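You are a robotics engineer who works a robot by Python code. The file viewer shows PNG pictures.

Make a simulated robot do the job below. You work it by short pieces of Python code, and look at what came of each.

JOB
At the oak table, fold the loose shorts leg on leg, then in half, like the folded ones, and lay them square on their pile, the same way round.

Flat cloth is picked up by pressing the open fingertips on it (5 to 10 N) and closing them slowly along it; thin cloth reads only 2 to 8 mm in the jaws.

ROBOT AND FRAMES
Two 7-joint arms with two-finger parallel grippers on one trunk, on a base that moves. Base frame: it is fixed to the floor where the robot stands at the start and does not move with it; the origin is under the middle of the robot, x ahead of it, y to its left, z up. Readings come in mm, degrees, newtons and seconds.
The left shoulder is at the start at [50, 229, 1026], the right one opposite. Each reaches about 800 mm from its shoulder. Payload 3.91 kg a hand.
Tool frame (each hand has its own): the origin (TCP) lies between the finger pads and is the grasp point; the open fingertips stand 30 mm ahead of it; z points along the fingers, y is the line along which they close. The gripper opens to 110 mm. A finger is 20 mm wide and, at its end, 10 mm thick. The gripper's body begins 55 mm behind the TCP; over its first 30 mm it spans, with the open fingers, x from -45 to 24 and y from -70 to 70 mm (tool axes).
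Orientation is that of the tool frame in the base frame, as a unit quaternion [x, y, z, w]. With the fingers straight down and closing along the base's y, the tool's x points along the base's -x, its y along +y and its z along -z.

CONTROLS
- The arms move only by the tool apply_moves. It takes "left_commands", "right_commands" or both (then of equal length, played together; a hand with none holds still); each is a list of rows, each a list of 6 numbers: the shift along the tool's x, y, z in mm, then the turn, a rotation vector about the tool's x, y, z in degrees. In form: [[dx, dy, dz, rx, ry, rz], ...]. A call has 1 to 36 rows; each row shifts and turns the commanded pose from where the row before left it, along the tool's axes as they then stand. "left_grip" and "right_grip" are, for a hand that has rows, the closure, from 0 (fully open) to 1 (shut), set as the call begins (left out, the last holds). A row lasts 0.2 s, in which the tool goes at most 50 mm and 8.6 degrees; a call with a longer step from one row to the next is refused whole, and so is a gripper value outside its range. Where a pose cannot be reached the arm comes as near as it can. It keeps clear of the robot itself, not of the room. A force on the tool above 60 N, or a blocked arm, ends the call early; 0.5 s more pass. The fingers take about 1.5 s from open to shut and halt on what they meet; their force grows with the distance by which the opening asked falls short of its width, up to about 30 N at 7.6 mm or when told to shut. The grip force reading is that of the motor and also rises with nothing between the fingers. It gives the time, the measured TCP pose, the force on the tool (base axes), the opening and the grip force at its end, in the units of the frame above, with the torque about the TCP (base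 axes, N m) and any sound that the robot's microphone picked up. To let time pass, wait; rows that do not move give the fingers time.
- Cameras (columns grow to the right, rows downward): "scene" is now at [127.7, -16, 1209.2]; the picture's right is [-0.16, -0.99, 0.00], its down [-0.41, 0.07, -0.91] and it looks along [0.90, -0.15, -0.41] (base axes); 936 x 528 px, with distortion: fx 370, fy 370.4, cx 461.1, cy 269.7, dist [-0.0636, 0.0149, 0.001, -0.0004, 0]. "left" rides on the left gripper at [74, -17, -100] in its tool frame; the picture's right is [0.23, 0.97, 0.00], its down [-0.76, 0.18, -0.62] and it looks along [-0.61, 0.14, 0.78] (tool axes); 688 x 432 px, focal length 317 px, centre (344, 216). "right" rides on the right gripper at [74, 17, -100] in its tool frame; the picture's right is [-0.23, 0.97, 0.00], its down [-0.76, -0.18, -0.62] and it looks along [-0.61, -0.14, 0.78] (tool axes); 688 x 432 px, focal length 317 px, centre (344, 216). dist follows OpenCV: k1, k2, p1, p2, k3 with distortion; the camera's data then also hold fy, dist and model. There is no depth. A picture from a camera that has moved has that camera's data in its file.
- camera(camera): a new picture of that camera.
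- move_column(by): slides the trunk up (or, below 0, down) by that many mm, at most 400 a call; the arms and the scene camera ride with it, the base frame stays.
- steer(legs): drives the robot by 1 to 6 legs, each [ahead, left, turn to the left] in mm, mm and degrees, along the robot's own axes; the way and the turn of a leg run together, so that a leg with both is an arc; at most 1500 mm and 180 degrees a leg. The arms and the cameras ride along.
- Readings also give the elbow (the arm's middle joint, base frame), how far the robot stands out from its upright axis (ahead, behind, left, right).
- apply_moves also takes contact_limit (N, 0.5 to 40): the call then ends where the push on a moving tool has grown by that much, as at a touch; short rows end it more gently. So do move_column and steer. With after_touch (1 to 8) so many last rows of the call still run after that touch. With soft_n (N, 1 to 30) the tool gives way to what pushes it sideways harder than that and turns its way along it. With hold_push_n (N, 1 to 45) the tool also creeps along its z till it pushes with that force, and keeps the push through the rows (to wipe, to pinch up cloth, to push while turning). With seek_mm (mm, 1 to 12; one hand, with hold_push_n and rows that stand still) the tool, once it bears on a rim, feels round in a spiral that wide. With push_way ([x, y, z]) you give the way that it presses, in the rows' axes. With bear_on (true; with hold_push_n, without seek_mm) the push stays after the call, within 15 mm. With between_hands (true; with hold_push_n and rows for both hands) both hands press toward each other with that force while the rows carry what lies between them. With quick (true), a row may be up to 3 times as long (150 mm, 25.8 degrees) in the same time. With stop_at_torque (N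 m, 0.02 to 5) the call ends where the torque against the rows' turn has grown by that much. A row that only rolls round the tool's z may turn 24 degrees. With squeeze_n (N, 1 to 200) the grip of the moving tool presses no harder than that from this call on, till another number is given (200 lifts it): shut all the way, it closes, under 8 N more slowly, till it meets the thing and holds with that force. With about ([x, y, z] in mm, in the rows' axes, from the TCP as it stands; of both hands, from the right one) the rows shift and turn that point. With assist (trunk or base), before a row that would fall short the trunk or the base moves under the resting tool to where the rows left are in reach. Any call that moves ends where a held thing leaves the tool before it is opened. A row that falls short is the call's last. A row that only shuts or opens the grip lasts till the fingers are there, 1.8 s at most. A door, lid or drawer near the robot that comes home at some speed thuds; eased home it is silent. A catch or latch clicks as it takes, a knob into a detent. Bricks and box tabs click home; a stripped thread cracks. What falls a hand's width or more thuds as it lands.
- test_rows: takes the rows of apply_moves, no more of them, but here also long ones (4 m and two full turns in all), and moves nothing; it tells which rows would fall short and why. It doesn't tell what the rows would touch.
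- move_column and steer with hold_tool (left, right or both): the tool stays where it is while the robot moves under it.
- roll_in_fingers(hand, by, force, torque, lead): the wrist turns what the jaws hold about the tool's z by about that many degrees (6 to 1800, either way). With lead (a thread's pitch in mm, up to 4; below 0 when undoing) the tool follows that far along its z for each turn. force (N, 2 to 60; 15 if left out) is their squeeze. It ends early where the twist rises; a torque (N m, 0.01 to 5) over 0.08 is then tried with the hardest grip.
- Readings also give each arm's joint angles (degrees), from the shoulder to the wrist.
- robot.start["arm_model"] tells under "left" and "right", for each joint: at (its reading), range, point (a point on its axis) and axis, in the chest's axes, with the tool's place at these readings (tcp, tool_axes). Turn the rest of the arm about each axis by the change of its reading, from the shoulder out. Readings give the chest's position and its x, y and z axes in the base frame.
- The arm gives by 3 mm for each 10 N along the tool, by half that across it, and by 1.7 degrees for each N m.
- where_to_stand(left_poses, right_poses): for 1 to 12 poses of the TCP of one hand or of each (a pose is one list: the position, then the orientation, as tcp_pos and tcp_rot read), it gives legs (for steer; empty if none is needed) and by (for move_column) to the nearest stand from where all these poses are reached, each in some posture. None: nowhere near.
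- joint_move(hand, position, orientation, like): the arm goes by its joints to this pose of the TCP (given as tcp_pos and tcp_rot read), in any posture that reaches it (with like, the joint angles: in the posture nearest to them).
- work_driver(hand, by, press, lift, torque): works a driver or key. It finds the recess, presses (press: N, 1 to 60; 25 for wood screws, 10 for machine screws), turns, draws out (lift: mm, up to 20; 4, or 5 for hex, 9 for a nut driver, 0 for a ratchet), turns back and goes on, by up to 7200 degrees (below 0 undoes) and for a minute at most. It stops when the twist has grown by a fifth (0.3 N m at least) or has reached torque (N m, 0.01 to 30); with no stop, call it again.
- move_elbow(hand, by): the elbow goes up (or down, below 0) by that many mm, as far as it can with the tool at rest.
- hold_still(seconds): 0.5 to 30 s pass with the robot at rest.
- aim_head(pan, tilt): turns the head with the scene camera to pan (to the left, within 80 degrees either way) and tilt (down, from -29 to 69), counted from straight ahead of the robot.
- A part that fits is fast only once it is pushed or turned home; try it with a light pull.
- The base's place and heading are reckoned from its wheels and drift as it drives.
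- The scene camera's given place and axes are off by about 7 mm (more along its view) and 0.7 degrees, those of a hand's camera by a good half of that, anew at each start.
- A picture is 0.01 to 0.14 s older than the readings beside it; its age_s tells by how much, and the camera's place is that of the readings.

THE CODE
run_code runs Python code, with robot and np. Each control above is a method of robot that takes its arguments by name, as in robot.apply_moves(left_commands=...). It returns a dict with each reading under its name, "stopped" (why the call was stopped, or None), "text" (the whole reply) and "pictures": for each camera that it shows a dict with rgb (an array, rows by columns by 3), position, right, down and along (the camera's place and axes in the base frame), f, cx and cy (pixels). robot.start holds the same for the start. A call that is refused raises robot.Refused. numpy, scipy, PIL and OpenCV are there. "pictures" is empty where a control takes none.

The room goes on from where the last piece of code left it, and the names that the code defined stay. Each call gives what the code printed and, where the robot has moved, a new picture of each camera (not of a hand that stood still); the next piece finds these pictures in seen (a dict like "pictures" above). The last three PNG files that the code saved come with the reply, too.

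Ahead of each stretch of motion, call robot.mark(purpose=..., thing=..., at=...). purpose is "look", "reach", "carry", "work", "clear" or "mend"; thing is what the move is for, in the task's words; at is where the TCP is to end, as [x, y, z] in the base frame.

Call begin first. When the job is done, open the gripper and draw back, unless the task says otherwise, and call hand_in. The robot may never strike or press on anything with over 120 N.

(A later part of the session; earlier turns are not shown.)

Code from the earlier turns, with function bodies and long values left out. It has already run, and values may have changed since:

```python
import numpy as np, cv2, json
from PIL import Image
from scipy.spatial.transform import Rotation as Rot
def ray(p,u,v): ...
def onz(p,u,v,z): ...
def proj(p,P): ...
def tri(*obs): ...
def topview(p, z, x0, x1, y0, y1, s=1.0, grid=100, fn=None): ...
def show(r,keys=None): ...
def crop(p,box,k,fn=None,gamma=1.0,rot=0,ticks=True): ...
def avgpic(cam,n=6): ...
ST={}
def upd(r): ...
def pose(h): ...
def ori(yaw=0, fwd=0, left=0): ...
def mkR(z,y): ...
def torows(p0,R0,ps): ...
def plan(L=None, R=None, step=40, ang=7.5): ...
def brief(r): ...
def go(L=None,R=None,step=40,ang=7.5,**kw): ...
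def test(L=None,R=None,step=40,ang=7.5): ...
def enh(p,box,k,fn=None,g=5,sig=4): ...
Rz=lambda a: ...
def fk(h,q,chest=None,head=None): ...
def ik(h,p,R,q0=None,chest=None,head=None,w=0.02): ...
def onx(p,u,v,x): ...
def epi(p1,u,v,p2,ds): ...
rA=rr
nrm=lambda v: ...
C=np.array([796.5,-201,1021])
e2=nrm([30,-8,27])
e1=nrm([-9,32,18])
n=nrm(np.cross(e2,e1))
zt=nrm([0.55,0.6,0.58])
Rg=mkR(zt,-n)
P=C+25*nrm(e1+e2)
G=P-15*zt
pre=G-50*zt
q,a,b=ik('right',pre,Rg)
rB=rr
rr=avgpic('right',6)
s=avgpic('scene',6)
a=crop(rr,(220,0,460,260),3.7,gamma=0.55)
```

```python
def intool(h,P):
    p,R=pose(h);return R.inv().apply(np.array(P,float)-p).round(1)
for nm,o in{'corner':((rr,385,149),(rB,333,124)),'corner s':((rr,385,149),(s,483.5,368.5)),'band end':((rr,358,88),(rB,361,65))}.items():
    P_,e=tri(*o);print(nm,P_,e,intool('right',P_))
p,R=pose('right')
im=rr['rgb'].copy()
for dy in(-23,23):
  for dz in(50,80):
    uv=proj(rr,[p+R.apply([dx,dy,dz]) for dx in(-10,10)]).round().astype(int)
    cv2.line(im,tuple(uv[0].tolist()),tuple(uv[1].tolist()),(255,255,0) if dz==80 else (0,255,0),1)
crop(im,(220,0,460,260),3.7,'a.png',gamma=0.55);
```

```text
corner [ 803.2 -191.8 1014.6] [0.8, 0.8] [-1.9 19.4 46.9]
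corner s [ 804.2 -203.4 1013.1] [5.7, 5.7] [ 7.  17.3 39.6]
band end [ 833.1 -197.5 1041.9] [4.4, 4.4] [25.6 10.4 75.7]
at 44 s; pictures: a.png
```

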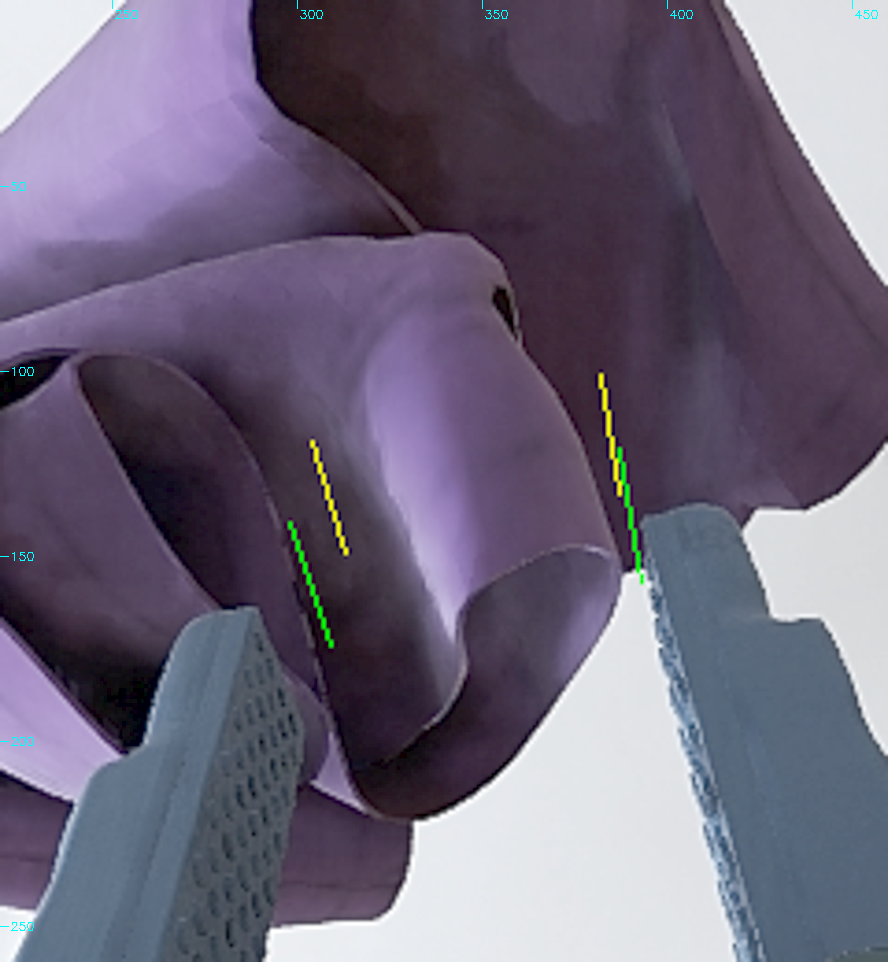

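```python
p,R=pose('right')
r=go(R=[(p+R.apply([2,7,10]),R),(p+R.apply([3,7,55]),R)],step=20)
r=upd(robot.apply_moves(right_commands=[[0]*6],right_grip=1.0));brief(r)
```

```text
t 45.5 stopped: None
  left [790.6, -139.8, 1380.1] z [ 0.26  0.   -0.97] y [ 0.16 -0.99  0.04] F [-0.2, 0.2, -2.6] gap 4.5 30.4 J [148, 2, -126, 57, -37, 91, 49] elb [514.1, 39.0, 1481.0]
  right [804.9, -194.3, 1030.9] z [0.55 0.6  0.58] y [ 0.5   0.33 -0.8 ] F [0.2, -0.2, 0.0] gap 46.5 0.2 J [26, 24, -56, 86, 37, 42, -101] elb [500.0, -525.9, 969.8]
  chest [297.2, -194.7, 1225.2] [301.2, -195.2, 2.2]
t 50.6 stopped: None
  left [790.7, -139.7, 1379.9] z [ 0.26  0.   -0.97] y [ 0.16 -0.99  0.04] F [-0.3, 0.2, -3.1] gap 4.5 29.7 J [148, 2, -126, 57, -37, 91, 49] elb [514.1, 39.0, 1481.0]
  right [804.5, -194.3, 1030.6] z [0.55 0.6  0.58] y [ 0.5   0.33 -0.8 ] F [0.1, -0.3, 0.2] gap 3.8 9.0 J [26, 24, -56, 86, 37, 42, -101] elb [499.1, -526.3, 970.0]
  chest [297.2, -194.6, 1225.2] [301.2, -195.2, 2.2]
at 51 s; pictures: scene, right
```

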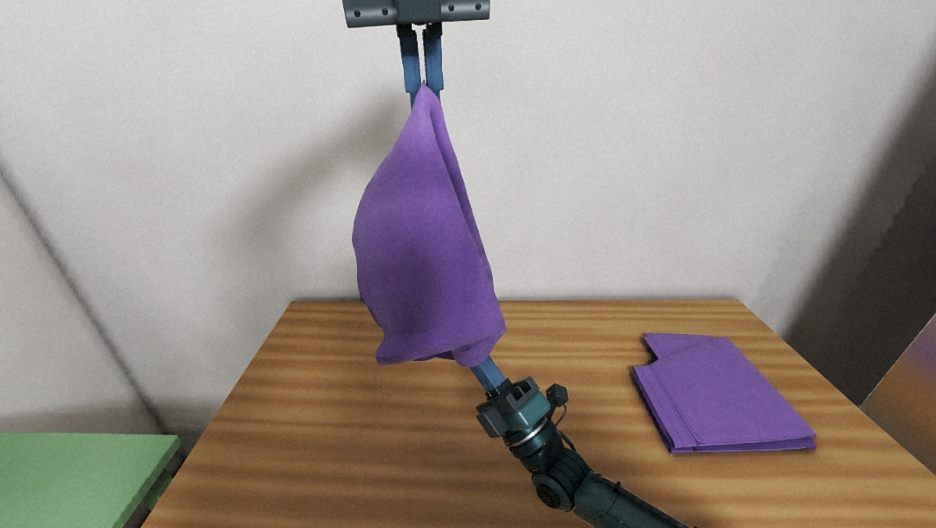

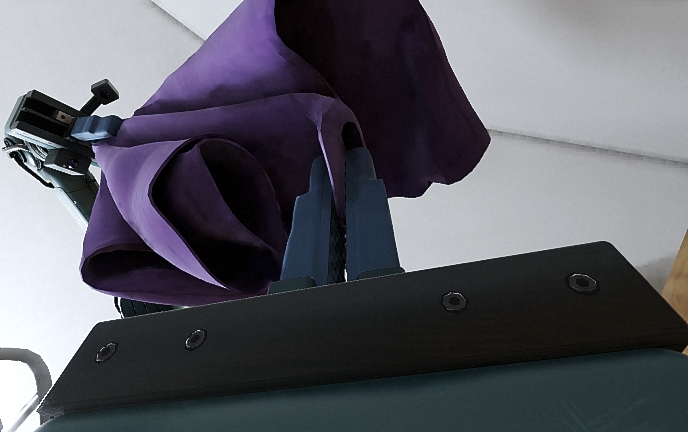

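```python
p,R=pose('right')
Ra=mkR([0.68,0.72,0.05],[0,0,-1]);Rb=mkR([0.62,0.55,-0.55],[-0.42,-0.38,-0.8]);Rc=mkR([0.6,0.5,-0.62],[-0.48,-0.4,-0.8])
Wr=[([795,-290,1160],Ra),([785,-300,1380],Rb)]
Wl=[([810,-80,1320],ori(180,15,-10)),([820,-70,1220],ori(170,15,-25))]
test(L=Wl,R=Wr)
test(R=Wr+[([780,-290,1480],Rc)])
q=None
for p,R in Wr+[([780,-290,1480],Rc)]:
    q,e1_,e2_=ik('right',np.array(p),R,q);print(q,e1_,e2_,fk('right',q)[2][3].round(),fk('right',q)[2][5].round())
```

```text
every row is in reach
every row is in reach
[ 28.  48. -32. 125.  43. -20. -73.] 0.0 0.0 [ 480. -640. 1043.] [ 664. -426. 1148.]
[ 91.  36. -37. 104.  78. -91. -67.] 0.0 0.0 [ 620. -584. 1246.] [ 671. -407. 1483.]
[ 110.   25.  -40.   82.   81. -103.  -69.] 0.0 0.0 [ 624. -531. 1337.] [ 669. -383. 1596.]
at 51 s; pictures: scene
```

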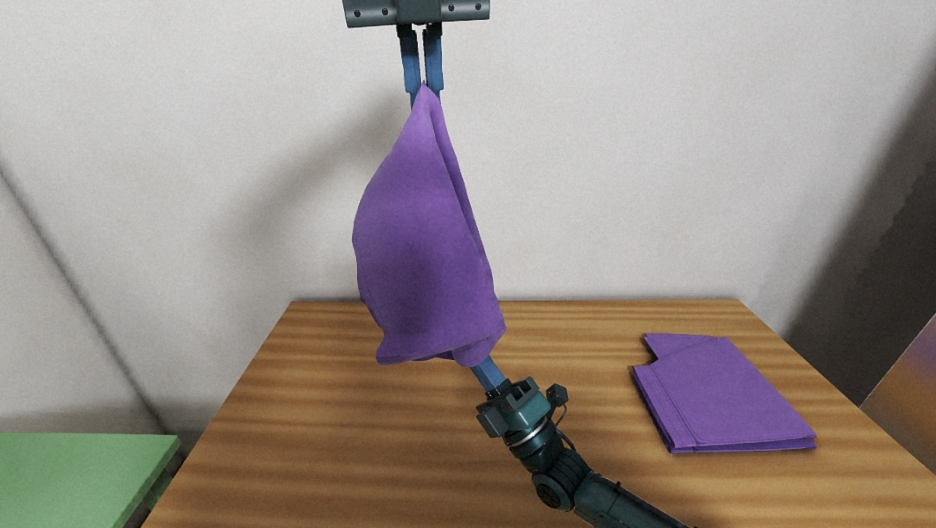

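```python
robot.mark(purpose='work',thing='loose shorts',at=[780,-270,1480])
r=go(L=Wl,R=Wr,step=35)
if r['right_finger_gap']>1.5 and not r['stopped']:
    pl,Rl=pose('left');pr,Rr=pose('right')
    r=go(L=[(pl+[0,2,2],Rl),(pl+[0,6,6],Rl),(pl+[0,12,12],Rl),([790,90,1290],ori(170,20,-35))],R=[(pr+[0,0,1],Rr),(pr+[0,0,2],Rr),(pr+[0,0,5],Rr),([780,-270,1480],Rc)],step=30,left_grip=0.3)
    r=upd(robot.hold_still(seconds=1.5))
s=avgpic('scene',6)
```

```text
t 53.5 stopped: None
  left [819.8, -70.0, 1219.8] z [ 0.25 -0.42 -0.87] y [-0.22 -0.9   0.37] F [-0.5, 0.4, -1.1] gap 4.5 30.2 J [133, 32, -124, 89, -44, 57, 28] elb [537.0, 196.0, 1402.1]
  right [785.2, -299.0, 1379.8] z [ 0.62  0.55 -0.56] y [-0.42 -0.37 -0.83] F [-0.2, 0.3, -1.9] gap 3.8 8.9 J [86, 29, -28, 104, 72, -100, -68] elb [638.0, -552.0, 1226.0]
  chest [297.3, -194.6, 1225.4] [301.2, -195.2, 2.2]
t 55.8 stopped: None
  left [789.2, 90.5, 1290.9] z [ 0.32 -0.56 -0.76] y [-0.27 -0.83  0.5 ] F [-0.2, 0.4, -0.6] gap 77.0 0.0 J [139, 57, -121, 87, -42, 71, 12] elb [453.8, 293.0, 1356.0]
  right [779.3, -269.4, 1480.8] z [ 0.61  0.5  -0.62] y [-0.47 -0.4  -0.79] F [0.3, -0.1, -3.3] gap 3.8 8.8 J [110, 22, -38, 82, 77, -103, -68] elb [631.0, -512.8, 1338.0]
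  chest [297.3, -194.6, 1225.9] [301.2, -195.2, 2.2]
at 58 s; pictures: scene, right, left
```

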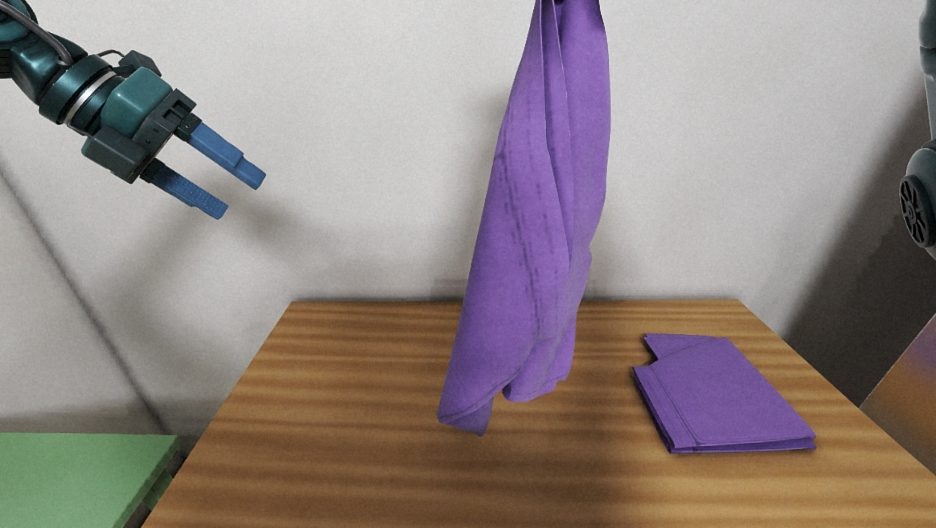

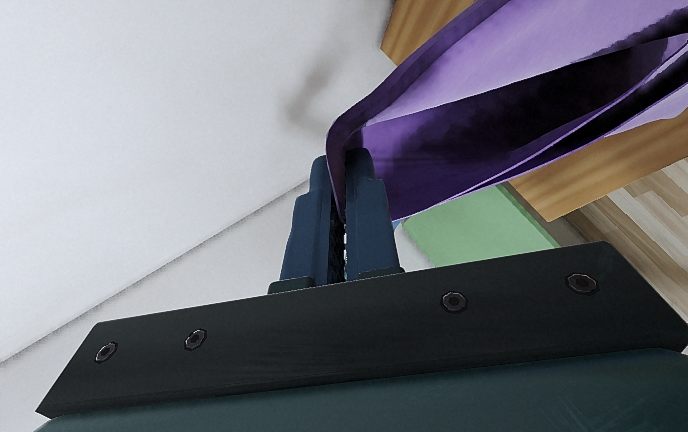

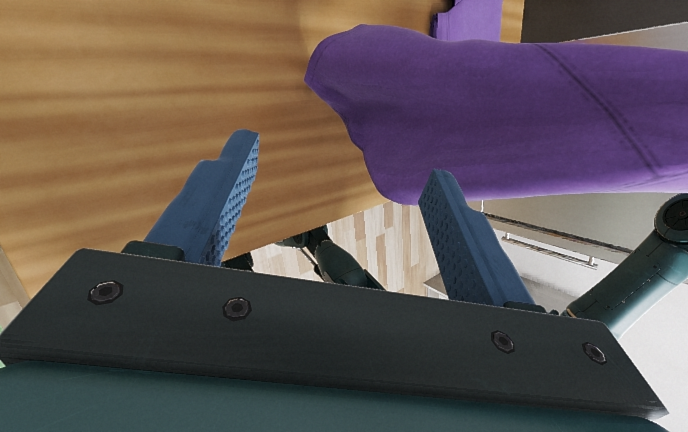

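```python
s=avgpic('scene',12);l=avgpic('left',8);rr=avgpic('right',6)
a=crop(s,(420,0,630,450),2.6,gamma=0.6);b=enh(s,(420,0,630,450),2.6,g=5,sig=3)
Image.fromarray(np.hstack([a,b])).save('a.png')
a=crop(s,(470,220,610,420),6,gamma=0.6);b=enh(s,(470,220,610,420),6,g=5,sig=3)
Image.fromarray(np.hstack([a,b])).save('b.png')
crop(rr,(300,0,688,240),4,'c.png',gamma=0.55);
```

```text
at 63 s; pictures: a.png, b.png, c.png
```

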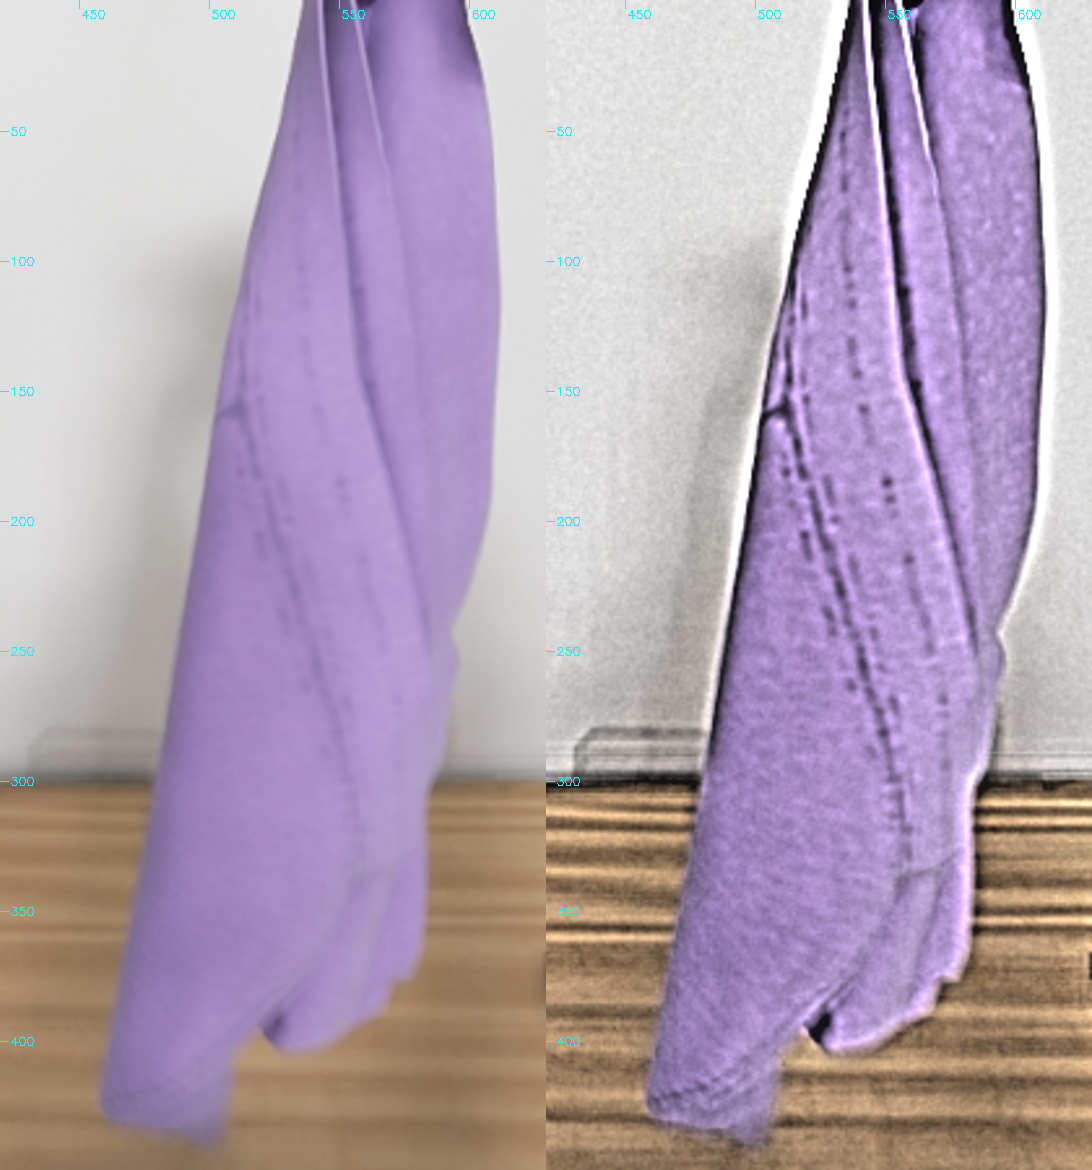

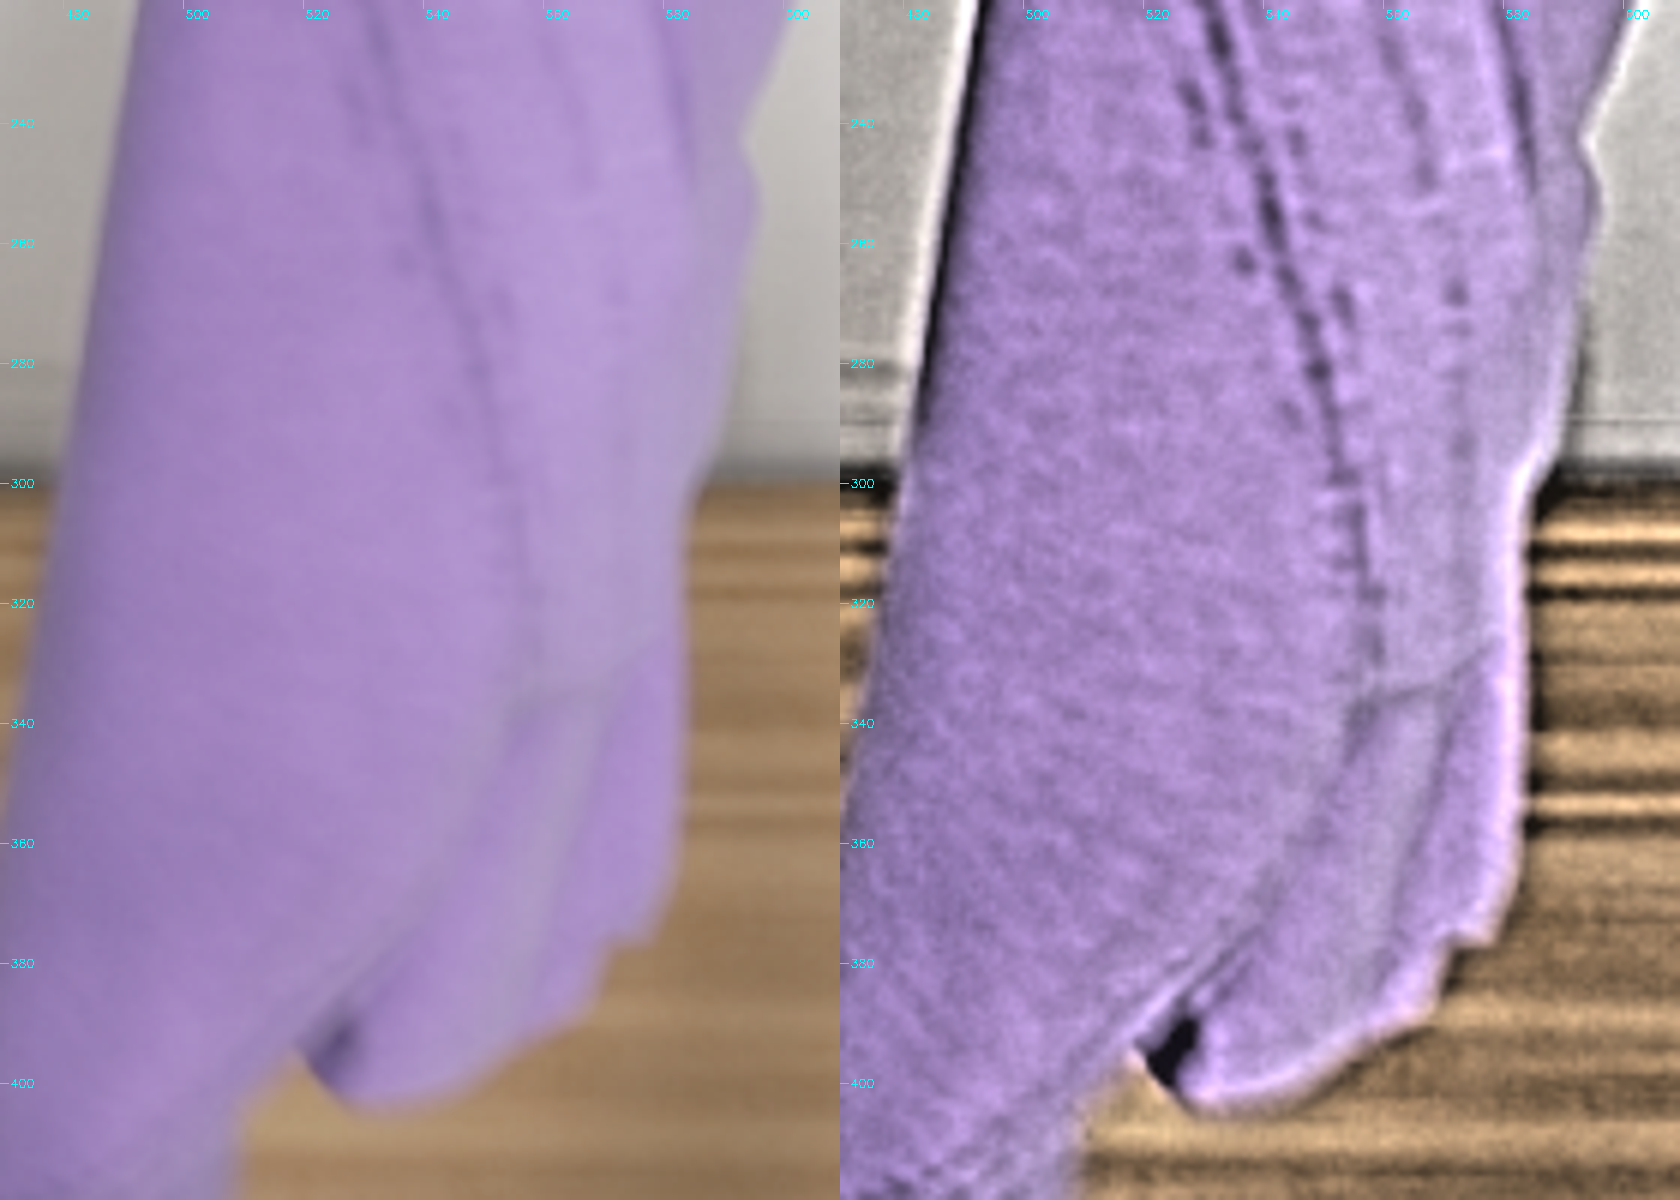

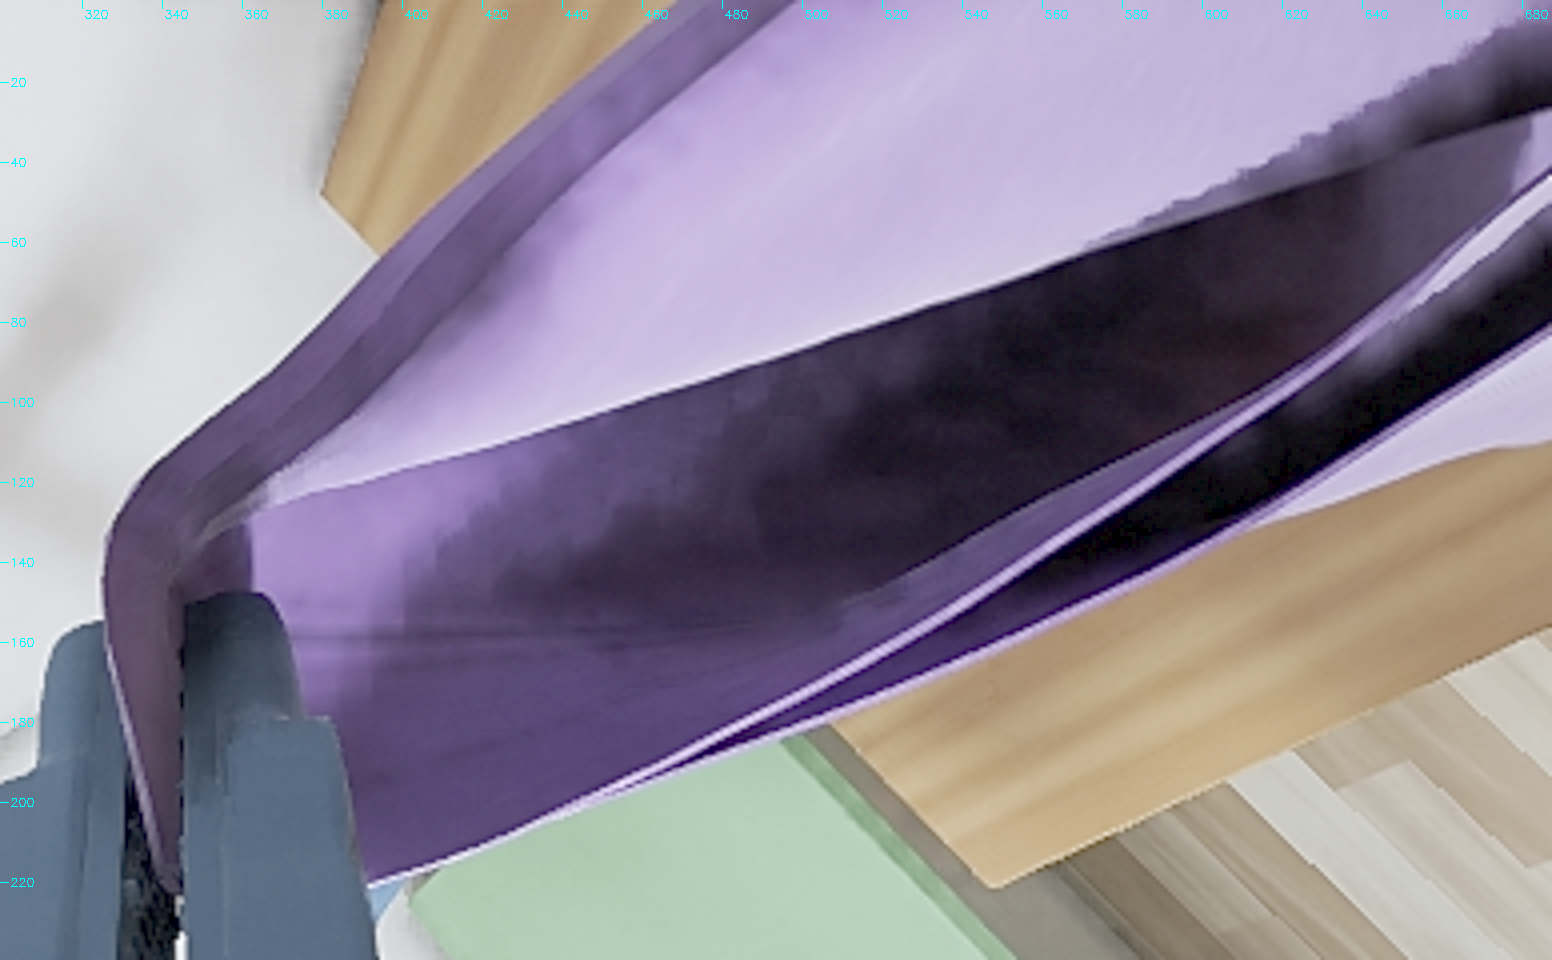

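```python
pr,Rr=pose('right')
def RofYaw(yaw,lean):
    return Rz(yaw)*Rot.from_rotvec(Rr.apply([1,0,0])*np.radians(lean-52)*sg)*Rr
sg=1
if RofYaw(0,0).apply([0,0,1])[2]>-0.9: sg=-1
for dz in(0,55):
  ch=np.array(ST['chest position'])+[0,0,dz]
  for pos in([780,-270,1470],[760,-330,1470]):
    for yaw in(-60,-80,-100,-120):
        out=[]
        for lean in(15,30,45,60,75):
            q,a,b=ik('right',np.array(pos),RofYaw(yaw,lean),chest=ch);out.append((lean,a,b,int(q[5])))
        print(dz,pos,yaw,out)
```

```text
0 [780, -270, 1470] -60 [(15, 0.1, 0.0, -114), (30, 0.0, 0.0, -114), (45, 0.0, 0.0, -114), (60, 0.0, 0.0, -114), (75, 0.0, 0.0, -114)]
0 [780, -270, 1470] -80 [(15, 2.1, 1.0, -114), (30, 0.0, 0.0, -114), (45, 0.0, 0.0, -114), (60, 0.0, 0.0, -114), (75, 0.0, 0.0, -114)]
0 [780, -270, 1470] -100 [(15, 8.4, 4.2, -114), (30, 2.5, 1.3, -114), (45, 0.0, 0.0, -114), (60, 0.0, 0.0, -114), (75, 0.0, 0.0, -114)]
0 [780, -270, 1470] -120 [(15, 15.1, 7.7, -114), (30, 15.0, 8.5, -114), (45, 12.8, 8.5, -114), (60, 9.6, 7.9, -114), (75, 6.5, 7.3, -114)]
0 [760, -330, 1470] -60 [(15, 0.0, 0.0, -114), (30, 0.0, 0.0, -114), (45, 0.0, 0.0, -114), (60, 0.0, 0.0, -114), (75, 0.0, 0.0, -114)]
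0 [760, -330, 1470] -80 [(15, 0.0, 0.0, -114), (30, 0.0, 0.0, -114), (45, 0.0, 0.0, -114), (60, 0.0, 0.0, -114), (75, 0.0, 0.0, -114)]
0 [760, -330, 1470] -100 [(15, 1.7, 0.9, -114), (30, 0.0, 0.0, -114), (45, 0.0, 0.0, -114), (60, 0.0, 0.0, -114), (75, 0.0, 0.0, -114)]
0 [760, -330, 1470] -120 [(15, 8.1, 4.6, -114), (30, 7.3, 4.7, -114), (45, 5.4, 4.1, -114), (60, 3.4, 3.3, -114), (75, 2.1, 3.0, -114)]
55 [780, -270, 1470] -60 [(15, 0.0, 0.0, -114), (30, 0.0, 0.0, -114), (45, 0.0, 0.0, -114), (60, 0.0, 0.0, -114), (75, 0.0, 0.0, -114)]
55 [780, -270, 1470] -80 [(15, 0.0, 0.0, -114), (30, 0.0, 0.0, -114), (45, 0.0, 0.0, -114), (60, 0.0, 0.0, -114), (75, 0.0, 0.0, -114)]
55 [780, -270, 1470] -100 [(15, 0.0, 0.0, -114), (30, 0.0, 0.0, -114), (45, 0.0, 0.0, -114), (60, 0.0, 0.0, -114), (75, 0.0, 0.0, -114)]
55 [780, -270, 1470] -120 [(15, 1.5, 0.8, -114), (30, 3.6, 2.1, -114), (45, 4.3, 2.9, -114), (60, 4.3, 3.6, -114), (75, 4.2, 4.7, -114)]
55 [760, -330, 1470] -60 [(15, 0.0, 0.0, -114), (30, 0.0, 0.0, -114), (45, 0.0, 0.0, -114), (60, 0.0, 0.0, -114), (75, 0.0, 0.0, -114)]
55 [760, -330, 1470] -80 [(15, 0.0, 0.0, -114), (30, 0.0, 0.0, -114), (45, 0.0, 0.0, -114), (60, 0.0, 0.0, -114), (75, 0.0, 0.0, -114)]
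55 [760, -330, 1470] -100 [(15, 0.0, 0.0, -114), (30, 0.0, 0.0, -114), (45, 0.0, 0.0, -114), (60, 0.0, 0.0, -114), (75, 0.0, 0.0, -114)]
55 [760, -330, 1470] -120 [(15, 0.0, 0.0, -114), (30, 0.0, 0.0, -114), (45, 0.0, 0.0, -114), (60, 0.0, 0.0, -114), (75, 0.3, 0.5, -114)]
at 63 s; pictures: none, as the robot has not moved
```

```python
Wr=[([780,-270,1475],RofYaw(-40,42)),([785,-265,1470],RofYaw(-95,35))]
Rl1=mkR([0.95,-0.2,-0.2],[0,-1,0]);print(Rl1.as_matrix().round(2))
Wl=[([720,20,1220],mkR([0.7,-0.45,-0.55],[-0.3,-0.9,0.3])),([620,-130,1130],Rl1)]
test(R=Wr)
test(L=Wl,R=Wr)
q=None
for p,R in Wl:
    q,e1_,e2_=ik('left',np.array(p),R,q);print(q,e1_,e2_,fk('left',q)[2][3].round(),fk('left',q)[2][5].round())
```

```text
[[ 0.21 -0.2   0.96]
 [-0.   -0.98 -0.2 ]
 [ 0.98  0.04 -0.2 ]]
every row is in reach
left hand would fall short: row 8, 9, 10, 11, 12, 13, 14 (row 8: joint 4 at its end (1 is at the shoulder); short by 9.0 mm and 1.0 degrees; the last pose is in reach with the trunk moved by -400.0 mm; with assist the robot looks for a place from which the rows are in reach)
[ 138.   76. -119.  134.  -95.   44.   53.] 0.0 0.0 [ 396.  335. 1288.] [ 587.  105. 1323.]
[ 124.  -13. -125.  143. -138.  114.  158.] 33.8 10.5 [ 595.  -40. 1383.] [ 449. -151. 1145.]
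at 67 s; pictures: scene
```

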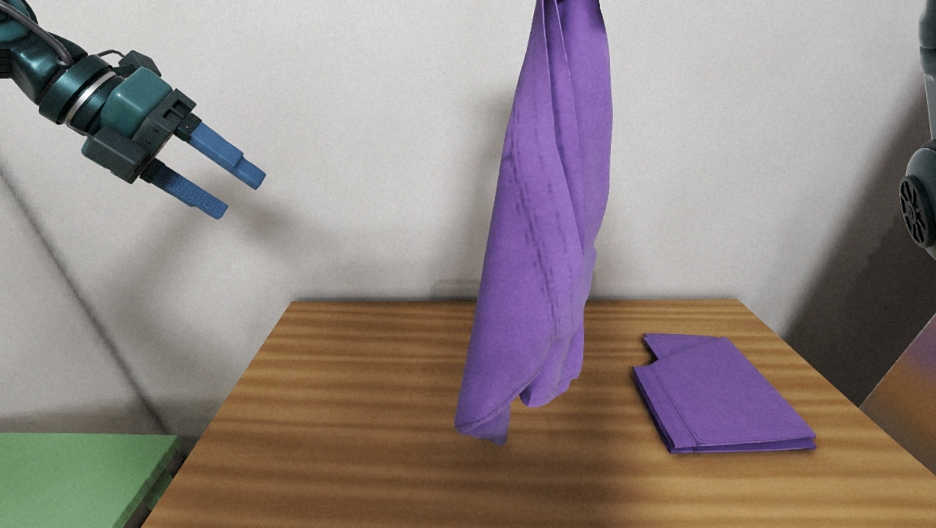

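```python
Wr=[([785,-265,1475],RofYaw(-40,42)),([800,-250,1460],RofYaw(-95,35))]
test(R=Wr)
robot.mark(purpose='work',thing='loose shorts',at=[800,-250,1460])
r=go(R=Wr,ang=6)
r=upd(robot.hold_still(seconds=1.5))
s=avgpic('scene',6);l=avgpic('left',6)
a=crop(s,(400,0,640,480),2.4,gamma=0.6);b=enh(s,(400,0,640,480),2.4,g=5,sig=3)
Image.fromarray(np.hstack([a,b])).save('a.png')
```

```text
every row is in reach
t 71.2 stopped: None
  left [789.6, 90.1, 1290.5] z [ 0.32 -0.56 -0.76] y [-0.27 -0.83  0.5 ] F [-0.2, 0.9, -0.3] gap 77.0 0.0 J [139, 57, -121, 87, -42, 71, 12] elb [455.0, 293.0, 1355.9]
  right [800.0, -248.8, 1460.2] z [ 0.33 -0.47 -0.82] y [-0.47  0.67 -0.57] F [0.0, 0.4, -2.3] gap 3.8 9.2 J [144, -16, -134, 24, 123, -115, -14] elb [536.1, -317.3, 1455.9]
  chest [297.1, -194.4, 1225.2] [301.2, -195.2, 2.2]
at 73 s; pictures: scene, right, a.png
```

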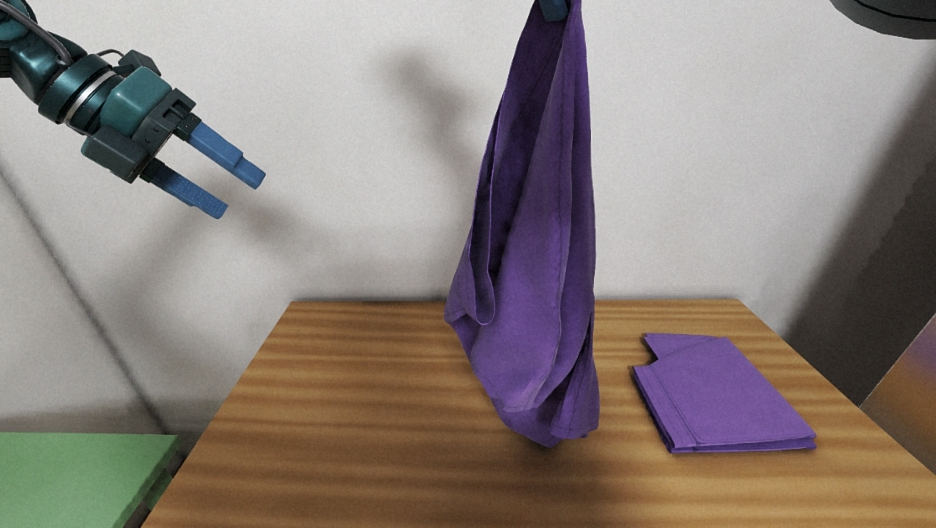

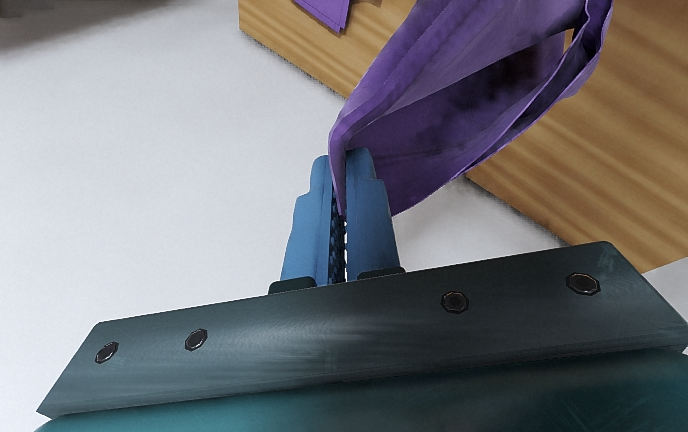

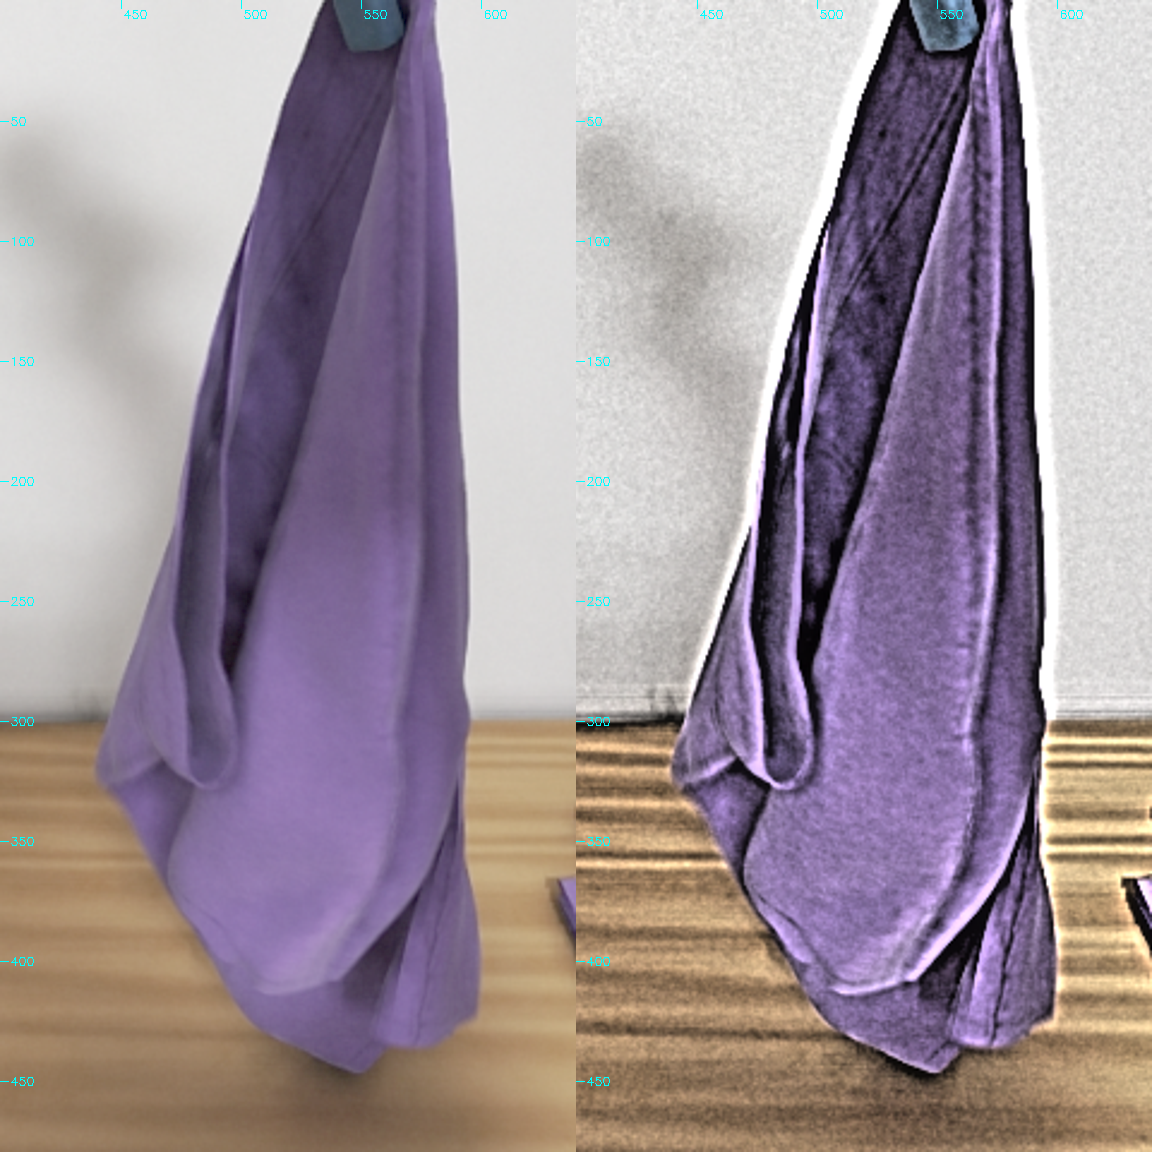

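```python
s=avgpic('scene',3);l=avgpic('left',3);rr=avgpic('right',3)
im=l['rgb'].copy()
for e in epi(s,487,326,l,range(380,560,20)): print(e,proj(rr,e[0]).round());cv2.circle(im,tuple(int(x) for x in e[1]),1,(255,255,0),-1)
crop(im,(280,0,688,260),3.6,'a.png',gamma=0.55);
crop(s,(430,240,530,360),8,'b.png',gamma=0.55);
crop(rr,(500,0,640,140),6,'c.png',gamma=0.55);
```

```text
([721.0, -204.0, 1162.0], [477.0, 184.0]) [[662. -66.]]
([737.0, -205.0, 1150.0], [470.0, 171.0]) [[638. -43.]]
([752.0, -205.0, 1138.0], [462.0, 158.0]) [[619. -24.]]
([768.0, -206.0, 1125.0], [455.0, 145.0]) [[602.  -7.]]
([783.0, -207.0, 1113.0], [449.0, 132.0]) [[587.   6.]]
([799.0, -208.0, 1100.0], [442.0, 120.0]) [[574.  19.]]
([815.0, -208.0, 1088.0], [435.0, 108.0]) [[562.  31.]]
([830.0, -209.0, 1075.0], [429.0, 96.0]) [[553.  40.]]
([846.0, -210.0, 1063.0], [423.0, 84.0]) [[543.  49.]]
at 76 s; pictures: a.png, b.png, c.png
```

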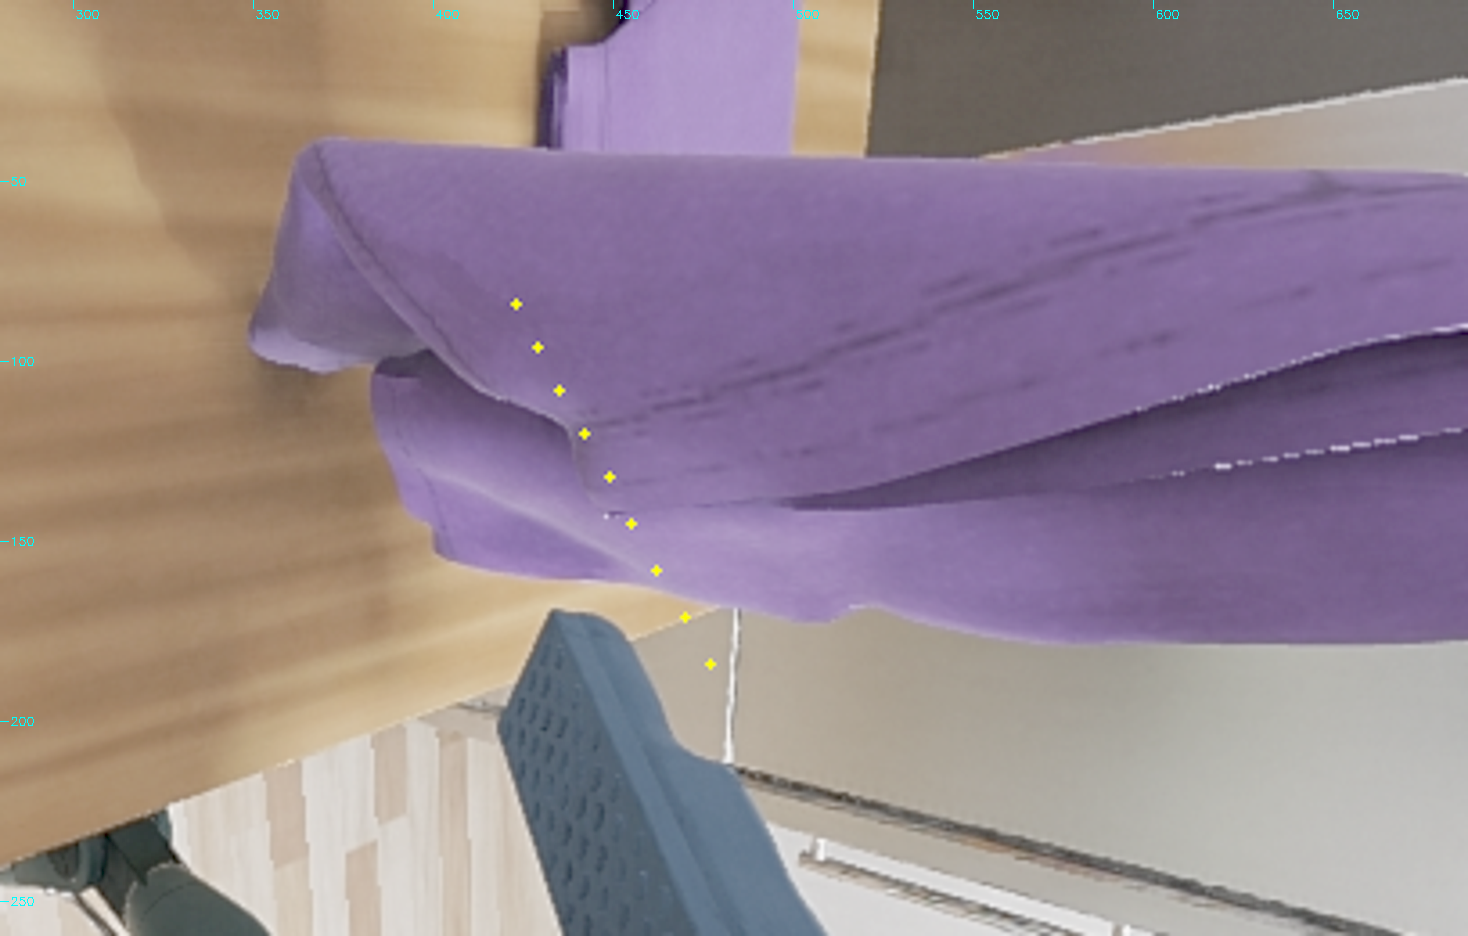

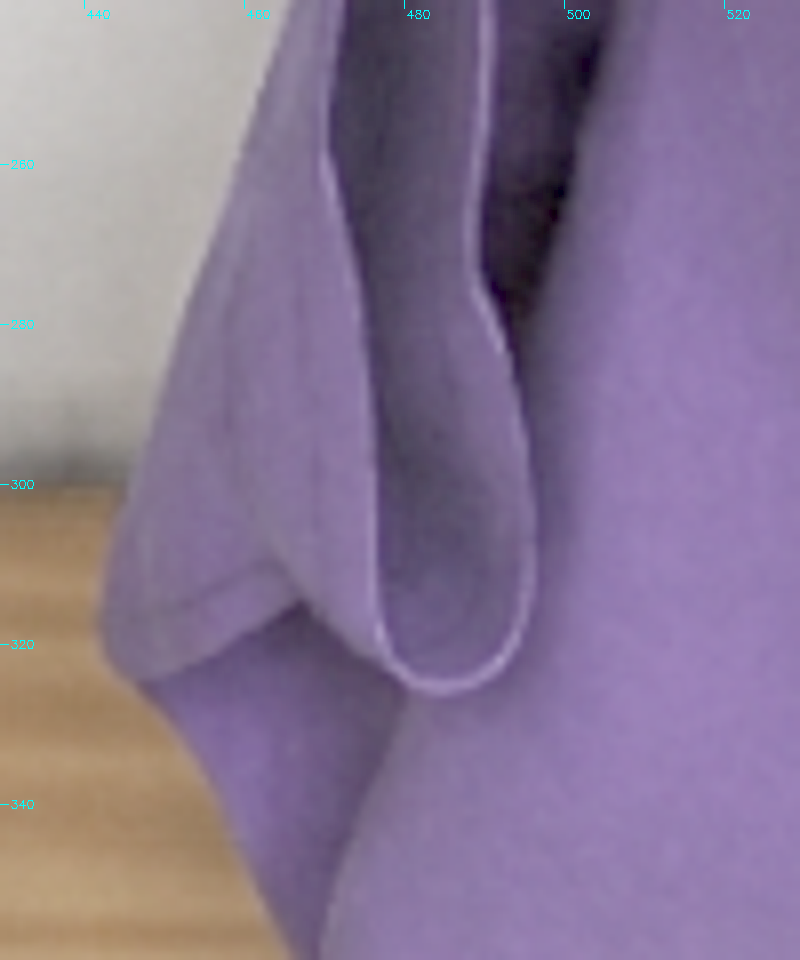

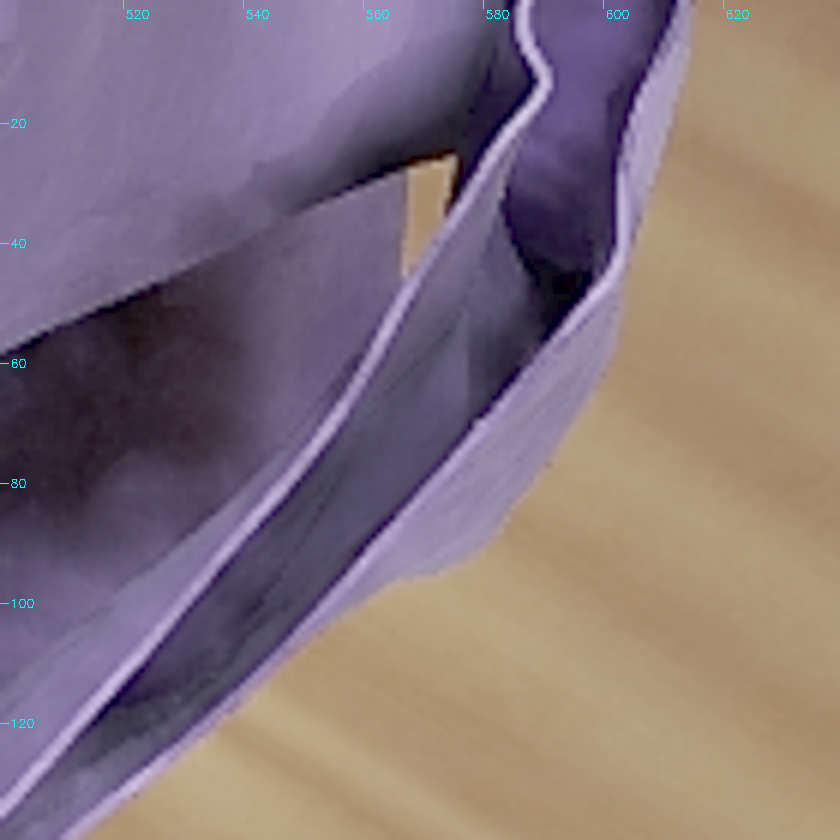

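```python
print('corner',tri((s,485,326),(l,448,142)))
print('band end',tri((s,466,314),(l,438,119)))
print('kink L',tri((s,470,258),(rr,602,45)),'kink R',tri((s,488.5,274),(rr,591,13)))
print('seam bend',tri((s,446,324),(l,368,42)))
for az,pit in((0,0),(10,0),(20,0),(0,-20),(15,-20),(15,-35)):
    z=Rz(az).apply([np.cos(np.radians(pit)),0,np.sin(np.radians(pit))]);Rl=mkR(z,Rz(az).apply([0,-1,0]))
    G=np.array([775,-205,1135])
    for d in(0,70):
        q,a,b=ik('left',G-d*z,Rl,q0=[100,40,-100,110,-80,60,60]);print(az,pit,d,q,a,b,fk('left',q)[2][3].round(),fk('left',q)[2][5].round())
```

```text
corner (array([ 772.6, -202.7, 1118.6]), [2.5, 2.5])
band end (array([ 802.2, -180.5, 1115.9]), [0.2, 0.2])
kink L (array([ 777.6, -185.4, 1209.7]), [0.3, 0.3]) kink R (array([ 768.6, -206. , 1195.4]), [0.7, 0.7])
seam bend (array([ 901.4, -146.4, 1021.7]), [1.0, 1.0])
0 0 0 [ 111.   -1. -124.  116. -163.  103.  131.] 0.0 0.0 [ 632.   26. 1326.] [ 587. -205. 1138.]
0 0 70 [ 115.   -9. -124.  126. -154.  114.  140.] 0.0 0.0 [ 620.  -18. 1343.] [ 514. -205. 1134.]
10 0 0 [ 104.   -3. -118.  110. -161.  112.  125.] 0.0 0.0 [ 641.   14. 1291.] [ 589. -238. 1136.]
10 0 70 [ 120.  -19. -124.  118. -136.  114.  147.] 0.0 0.0 [ 597.  -71. 1359.] [ 516. -249. 1131.]
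20 0 0 [ 111.  -12. -123.  103. -143.  114.  134.] 0.0 0.0 [ 625.  -34. 1323.] [ 600. -268. 1136.]
20 0 70 [ 121.  -22. -122.  109. -126.  114.  145.] 4.5 2.5 [ 590.  -86. 1361.] [ 535. -287. 1144.]
0 -20 0 [ 104.    9. -107.  117. -151.   95.  112.] 0.0 0.0 [ 638.   77. 1294.] [ 595. -204. 1198.]
0 -20 70 [ 110.    6. -104.  127. -142.  104.  119.] 0.0 0.0 [ 631.   61. 1327.] [ 532. -203. 1222.]
15 -20 0 [ 110.   -1. -111.  108. -136.  103.  123.] 0.0 0.0 [ 632.   23. 1324.] [ 605. -249. 1199.]
15 -20 70 [ 117.   -7. -107.  114. -125.  109.  131.] 0.0 0.0 [ 615.  -10. 1359.] [ 541. -268. 1223.]
15 -35 0 [ 114.    2. -107.  105. -121.   93.  118.] 0.0 0.0 [ 624.   39. 1346.] [ 626. -245. 1248.]
15 -35 70 [ 123.   -1. -103.  111. -110.   96.  123.] 0.0 0.0 [ 601.   21. 1390.] [ 568. -258. 1285.]
at 76 s; pictures: none, as the robot has not moved
```

```python
az,pit=14,-15
z=Rz(az).apply([np.cos(np.radians(pit)),0,np.sin(np.radians(pit))]);Rl=mkR(z,Rz(az).apply([0,-1,0]))
tip=np.array([805,-191,1132]);G=tip-30*z;pre=G-55*z;print(G,pre)
W=[([715,-70,1200],mkR([0.78,-0.4,-0.48],[-0.4,-0.9,0.1])),(pre,Rl)]
test(L=W+[(G,Rl)])
```

```text
[ 776.88298897 -198.01035821 1139.76457135] [ 725.3351354  -210.86268159 1153.99961883]
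every row is in reach
at 76 s; pictures: scene
```

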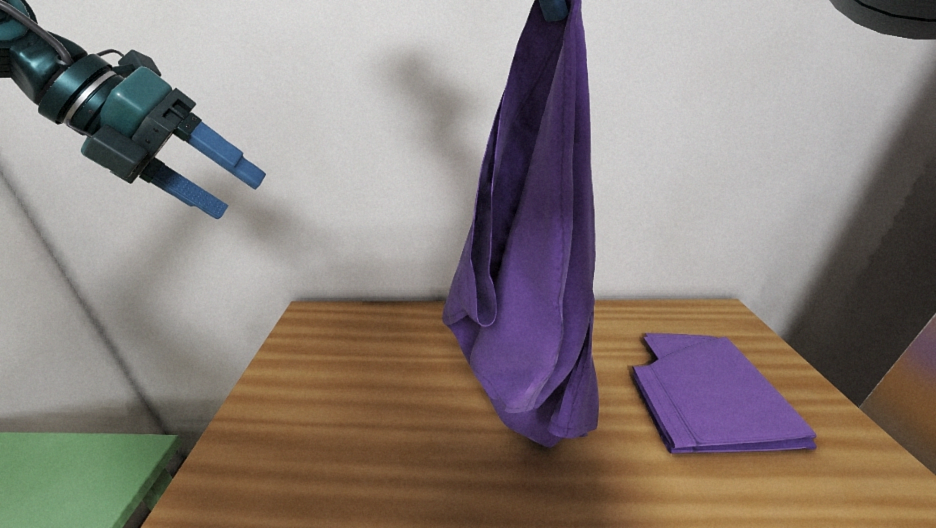

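```python
lA=l;sA=s
robot.mark(purpose='reach',thing='second waist corner of the loose shorts',at=G.round().tolist())
r=go(L=W,left_grip=0.52)
l=avgpic('left',4);s=avgpic('scene',3)
def fingers_overlay(h,pic,half,dzs):
    p,R=pose(h);im=pic['rgb'].copy()
    for dy in(-half,half):
        for dz in dzs:
            uv=proj(pic,[p+R.apply([dx,dy,dz]) for dx in(-10,10)]).round().astype(int)
            cv2.line(im,tuple(uv[0].tolist()),tuple(uv[1].tolist()),(255,255,0) if dz==dzs[-1] else (0,255,0),1)
    return im
crop(fingers_overlay('left',l,26,(55,85)),(220,0,480,260),4,'a.png',gamma=0.55);
print(proj(l,[[772.6,-202.7,1118.6]]))
```

```text
t 78.8 stopped: None
  left [725.3, -211.0, 1153.9] z [ 0.94  0.24 -0.26] y [ 0.24 -0.97 -0.  ] F [-0.7, 0.0, -0.1] gap 53.2 0.0 J [123, -9, -115, 115, -126, 103, 136] elb [599.0, -20.9, 1384.1]
  right [800.1, -249.5, 1459.8] z [ 0.33 -0.47 -0.82] y [-0.47  0.67 -0.57] F [0.0, 1.1, -3.1] gap 3.8 9.2 J [144, -16, -134, 24, 123, -115, -14] elb [535.9, -318.0, 1456.0]
  chest [297.0, -194.5, 1225.1] [301.2, -195.2, 2.2]
[[341.88060118 179.98276566]]
at 79 s; pictures: scene, left, a.png
```

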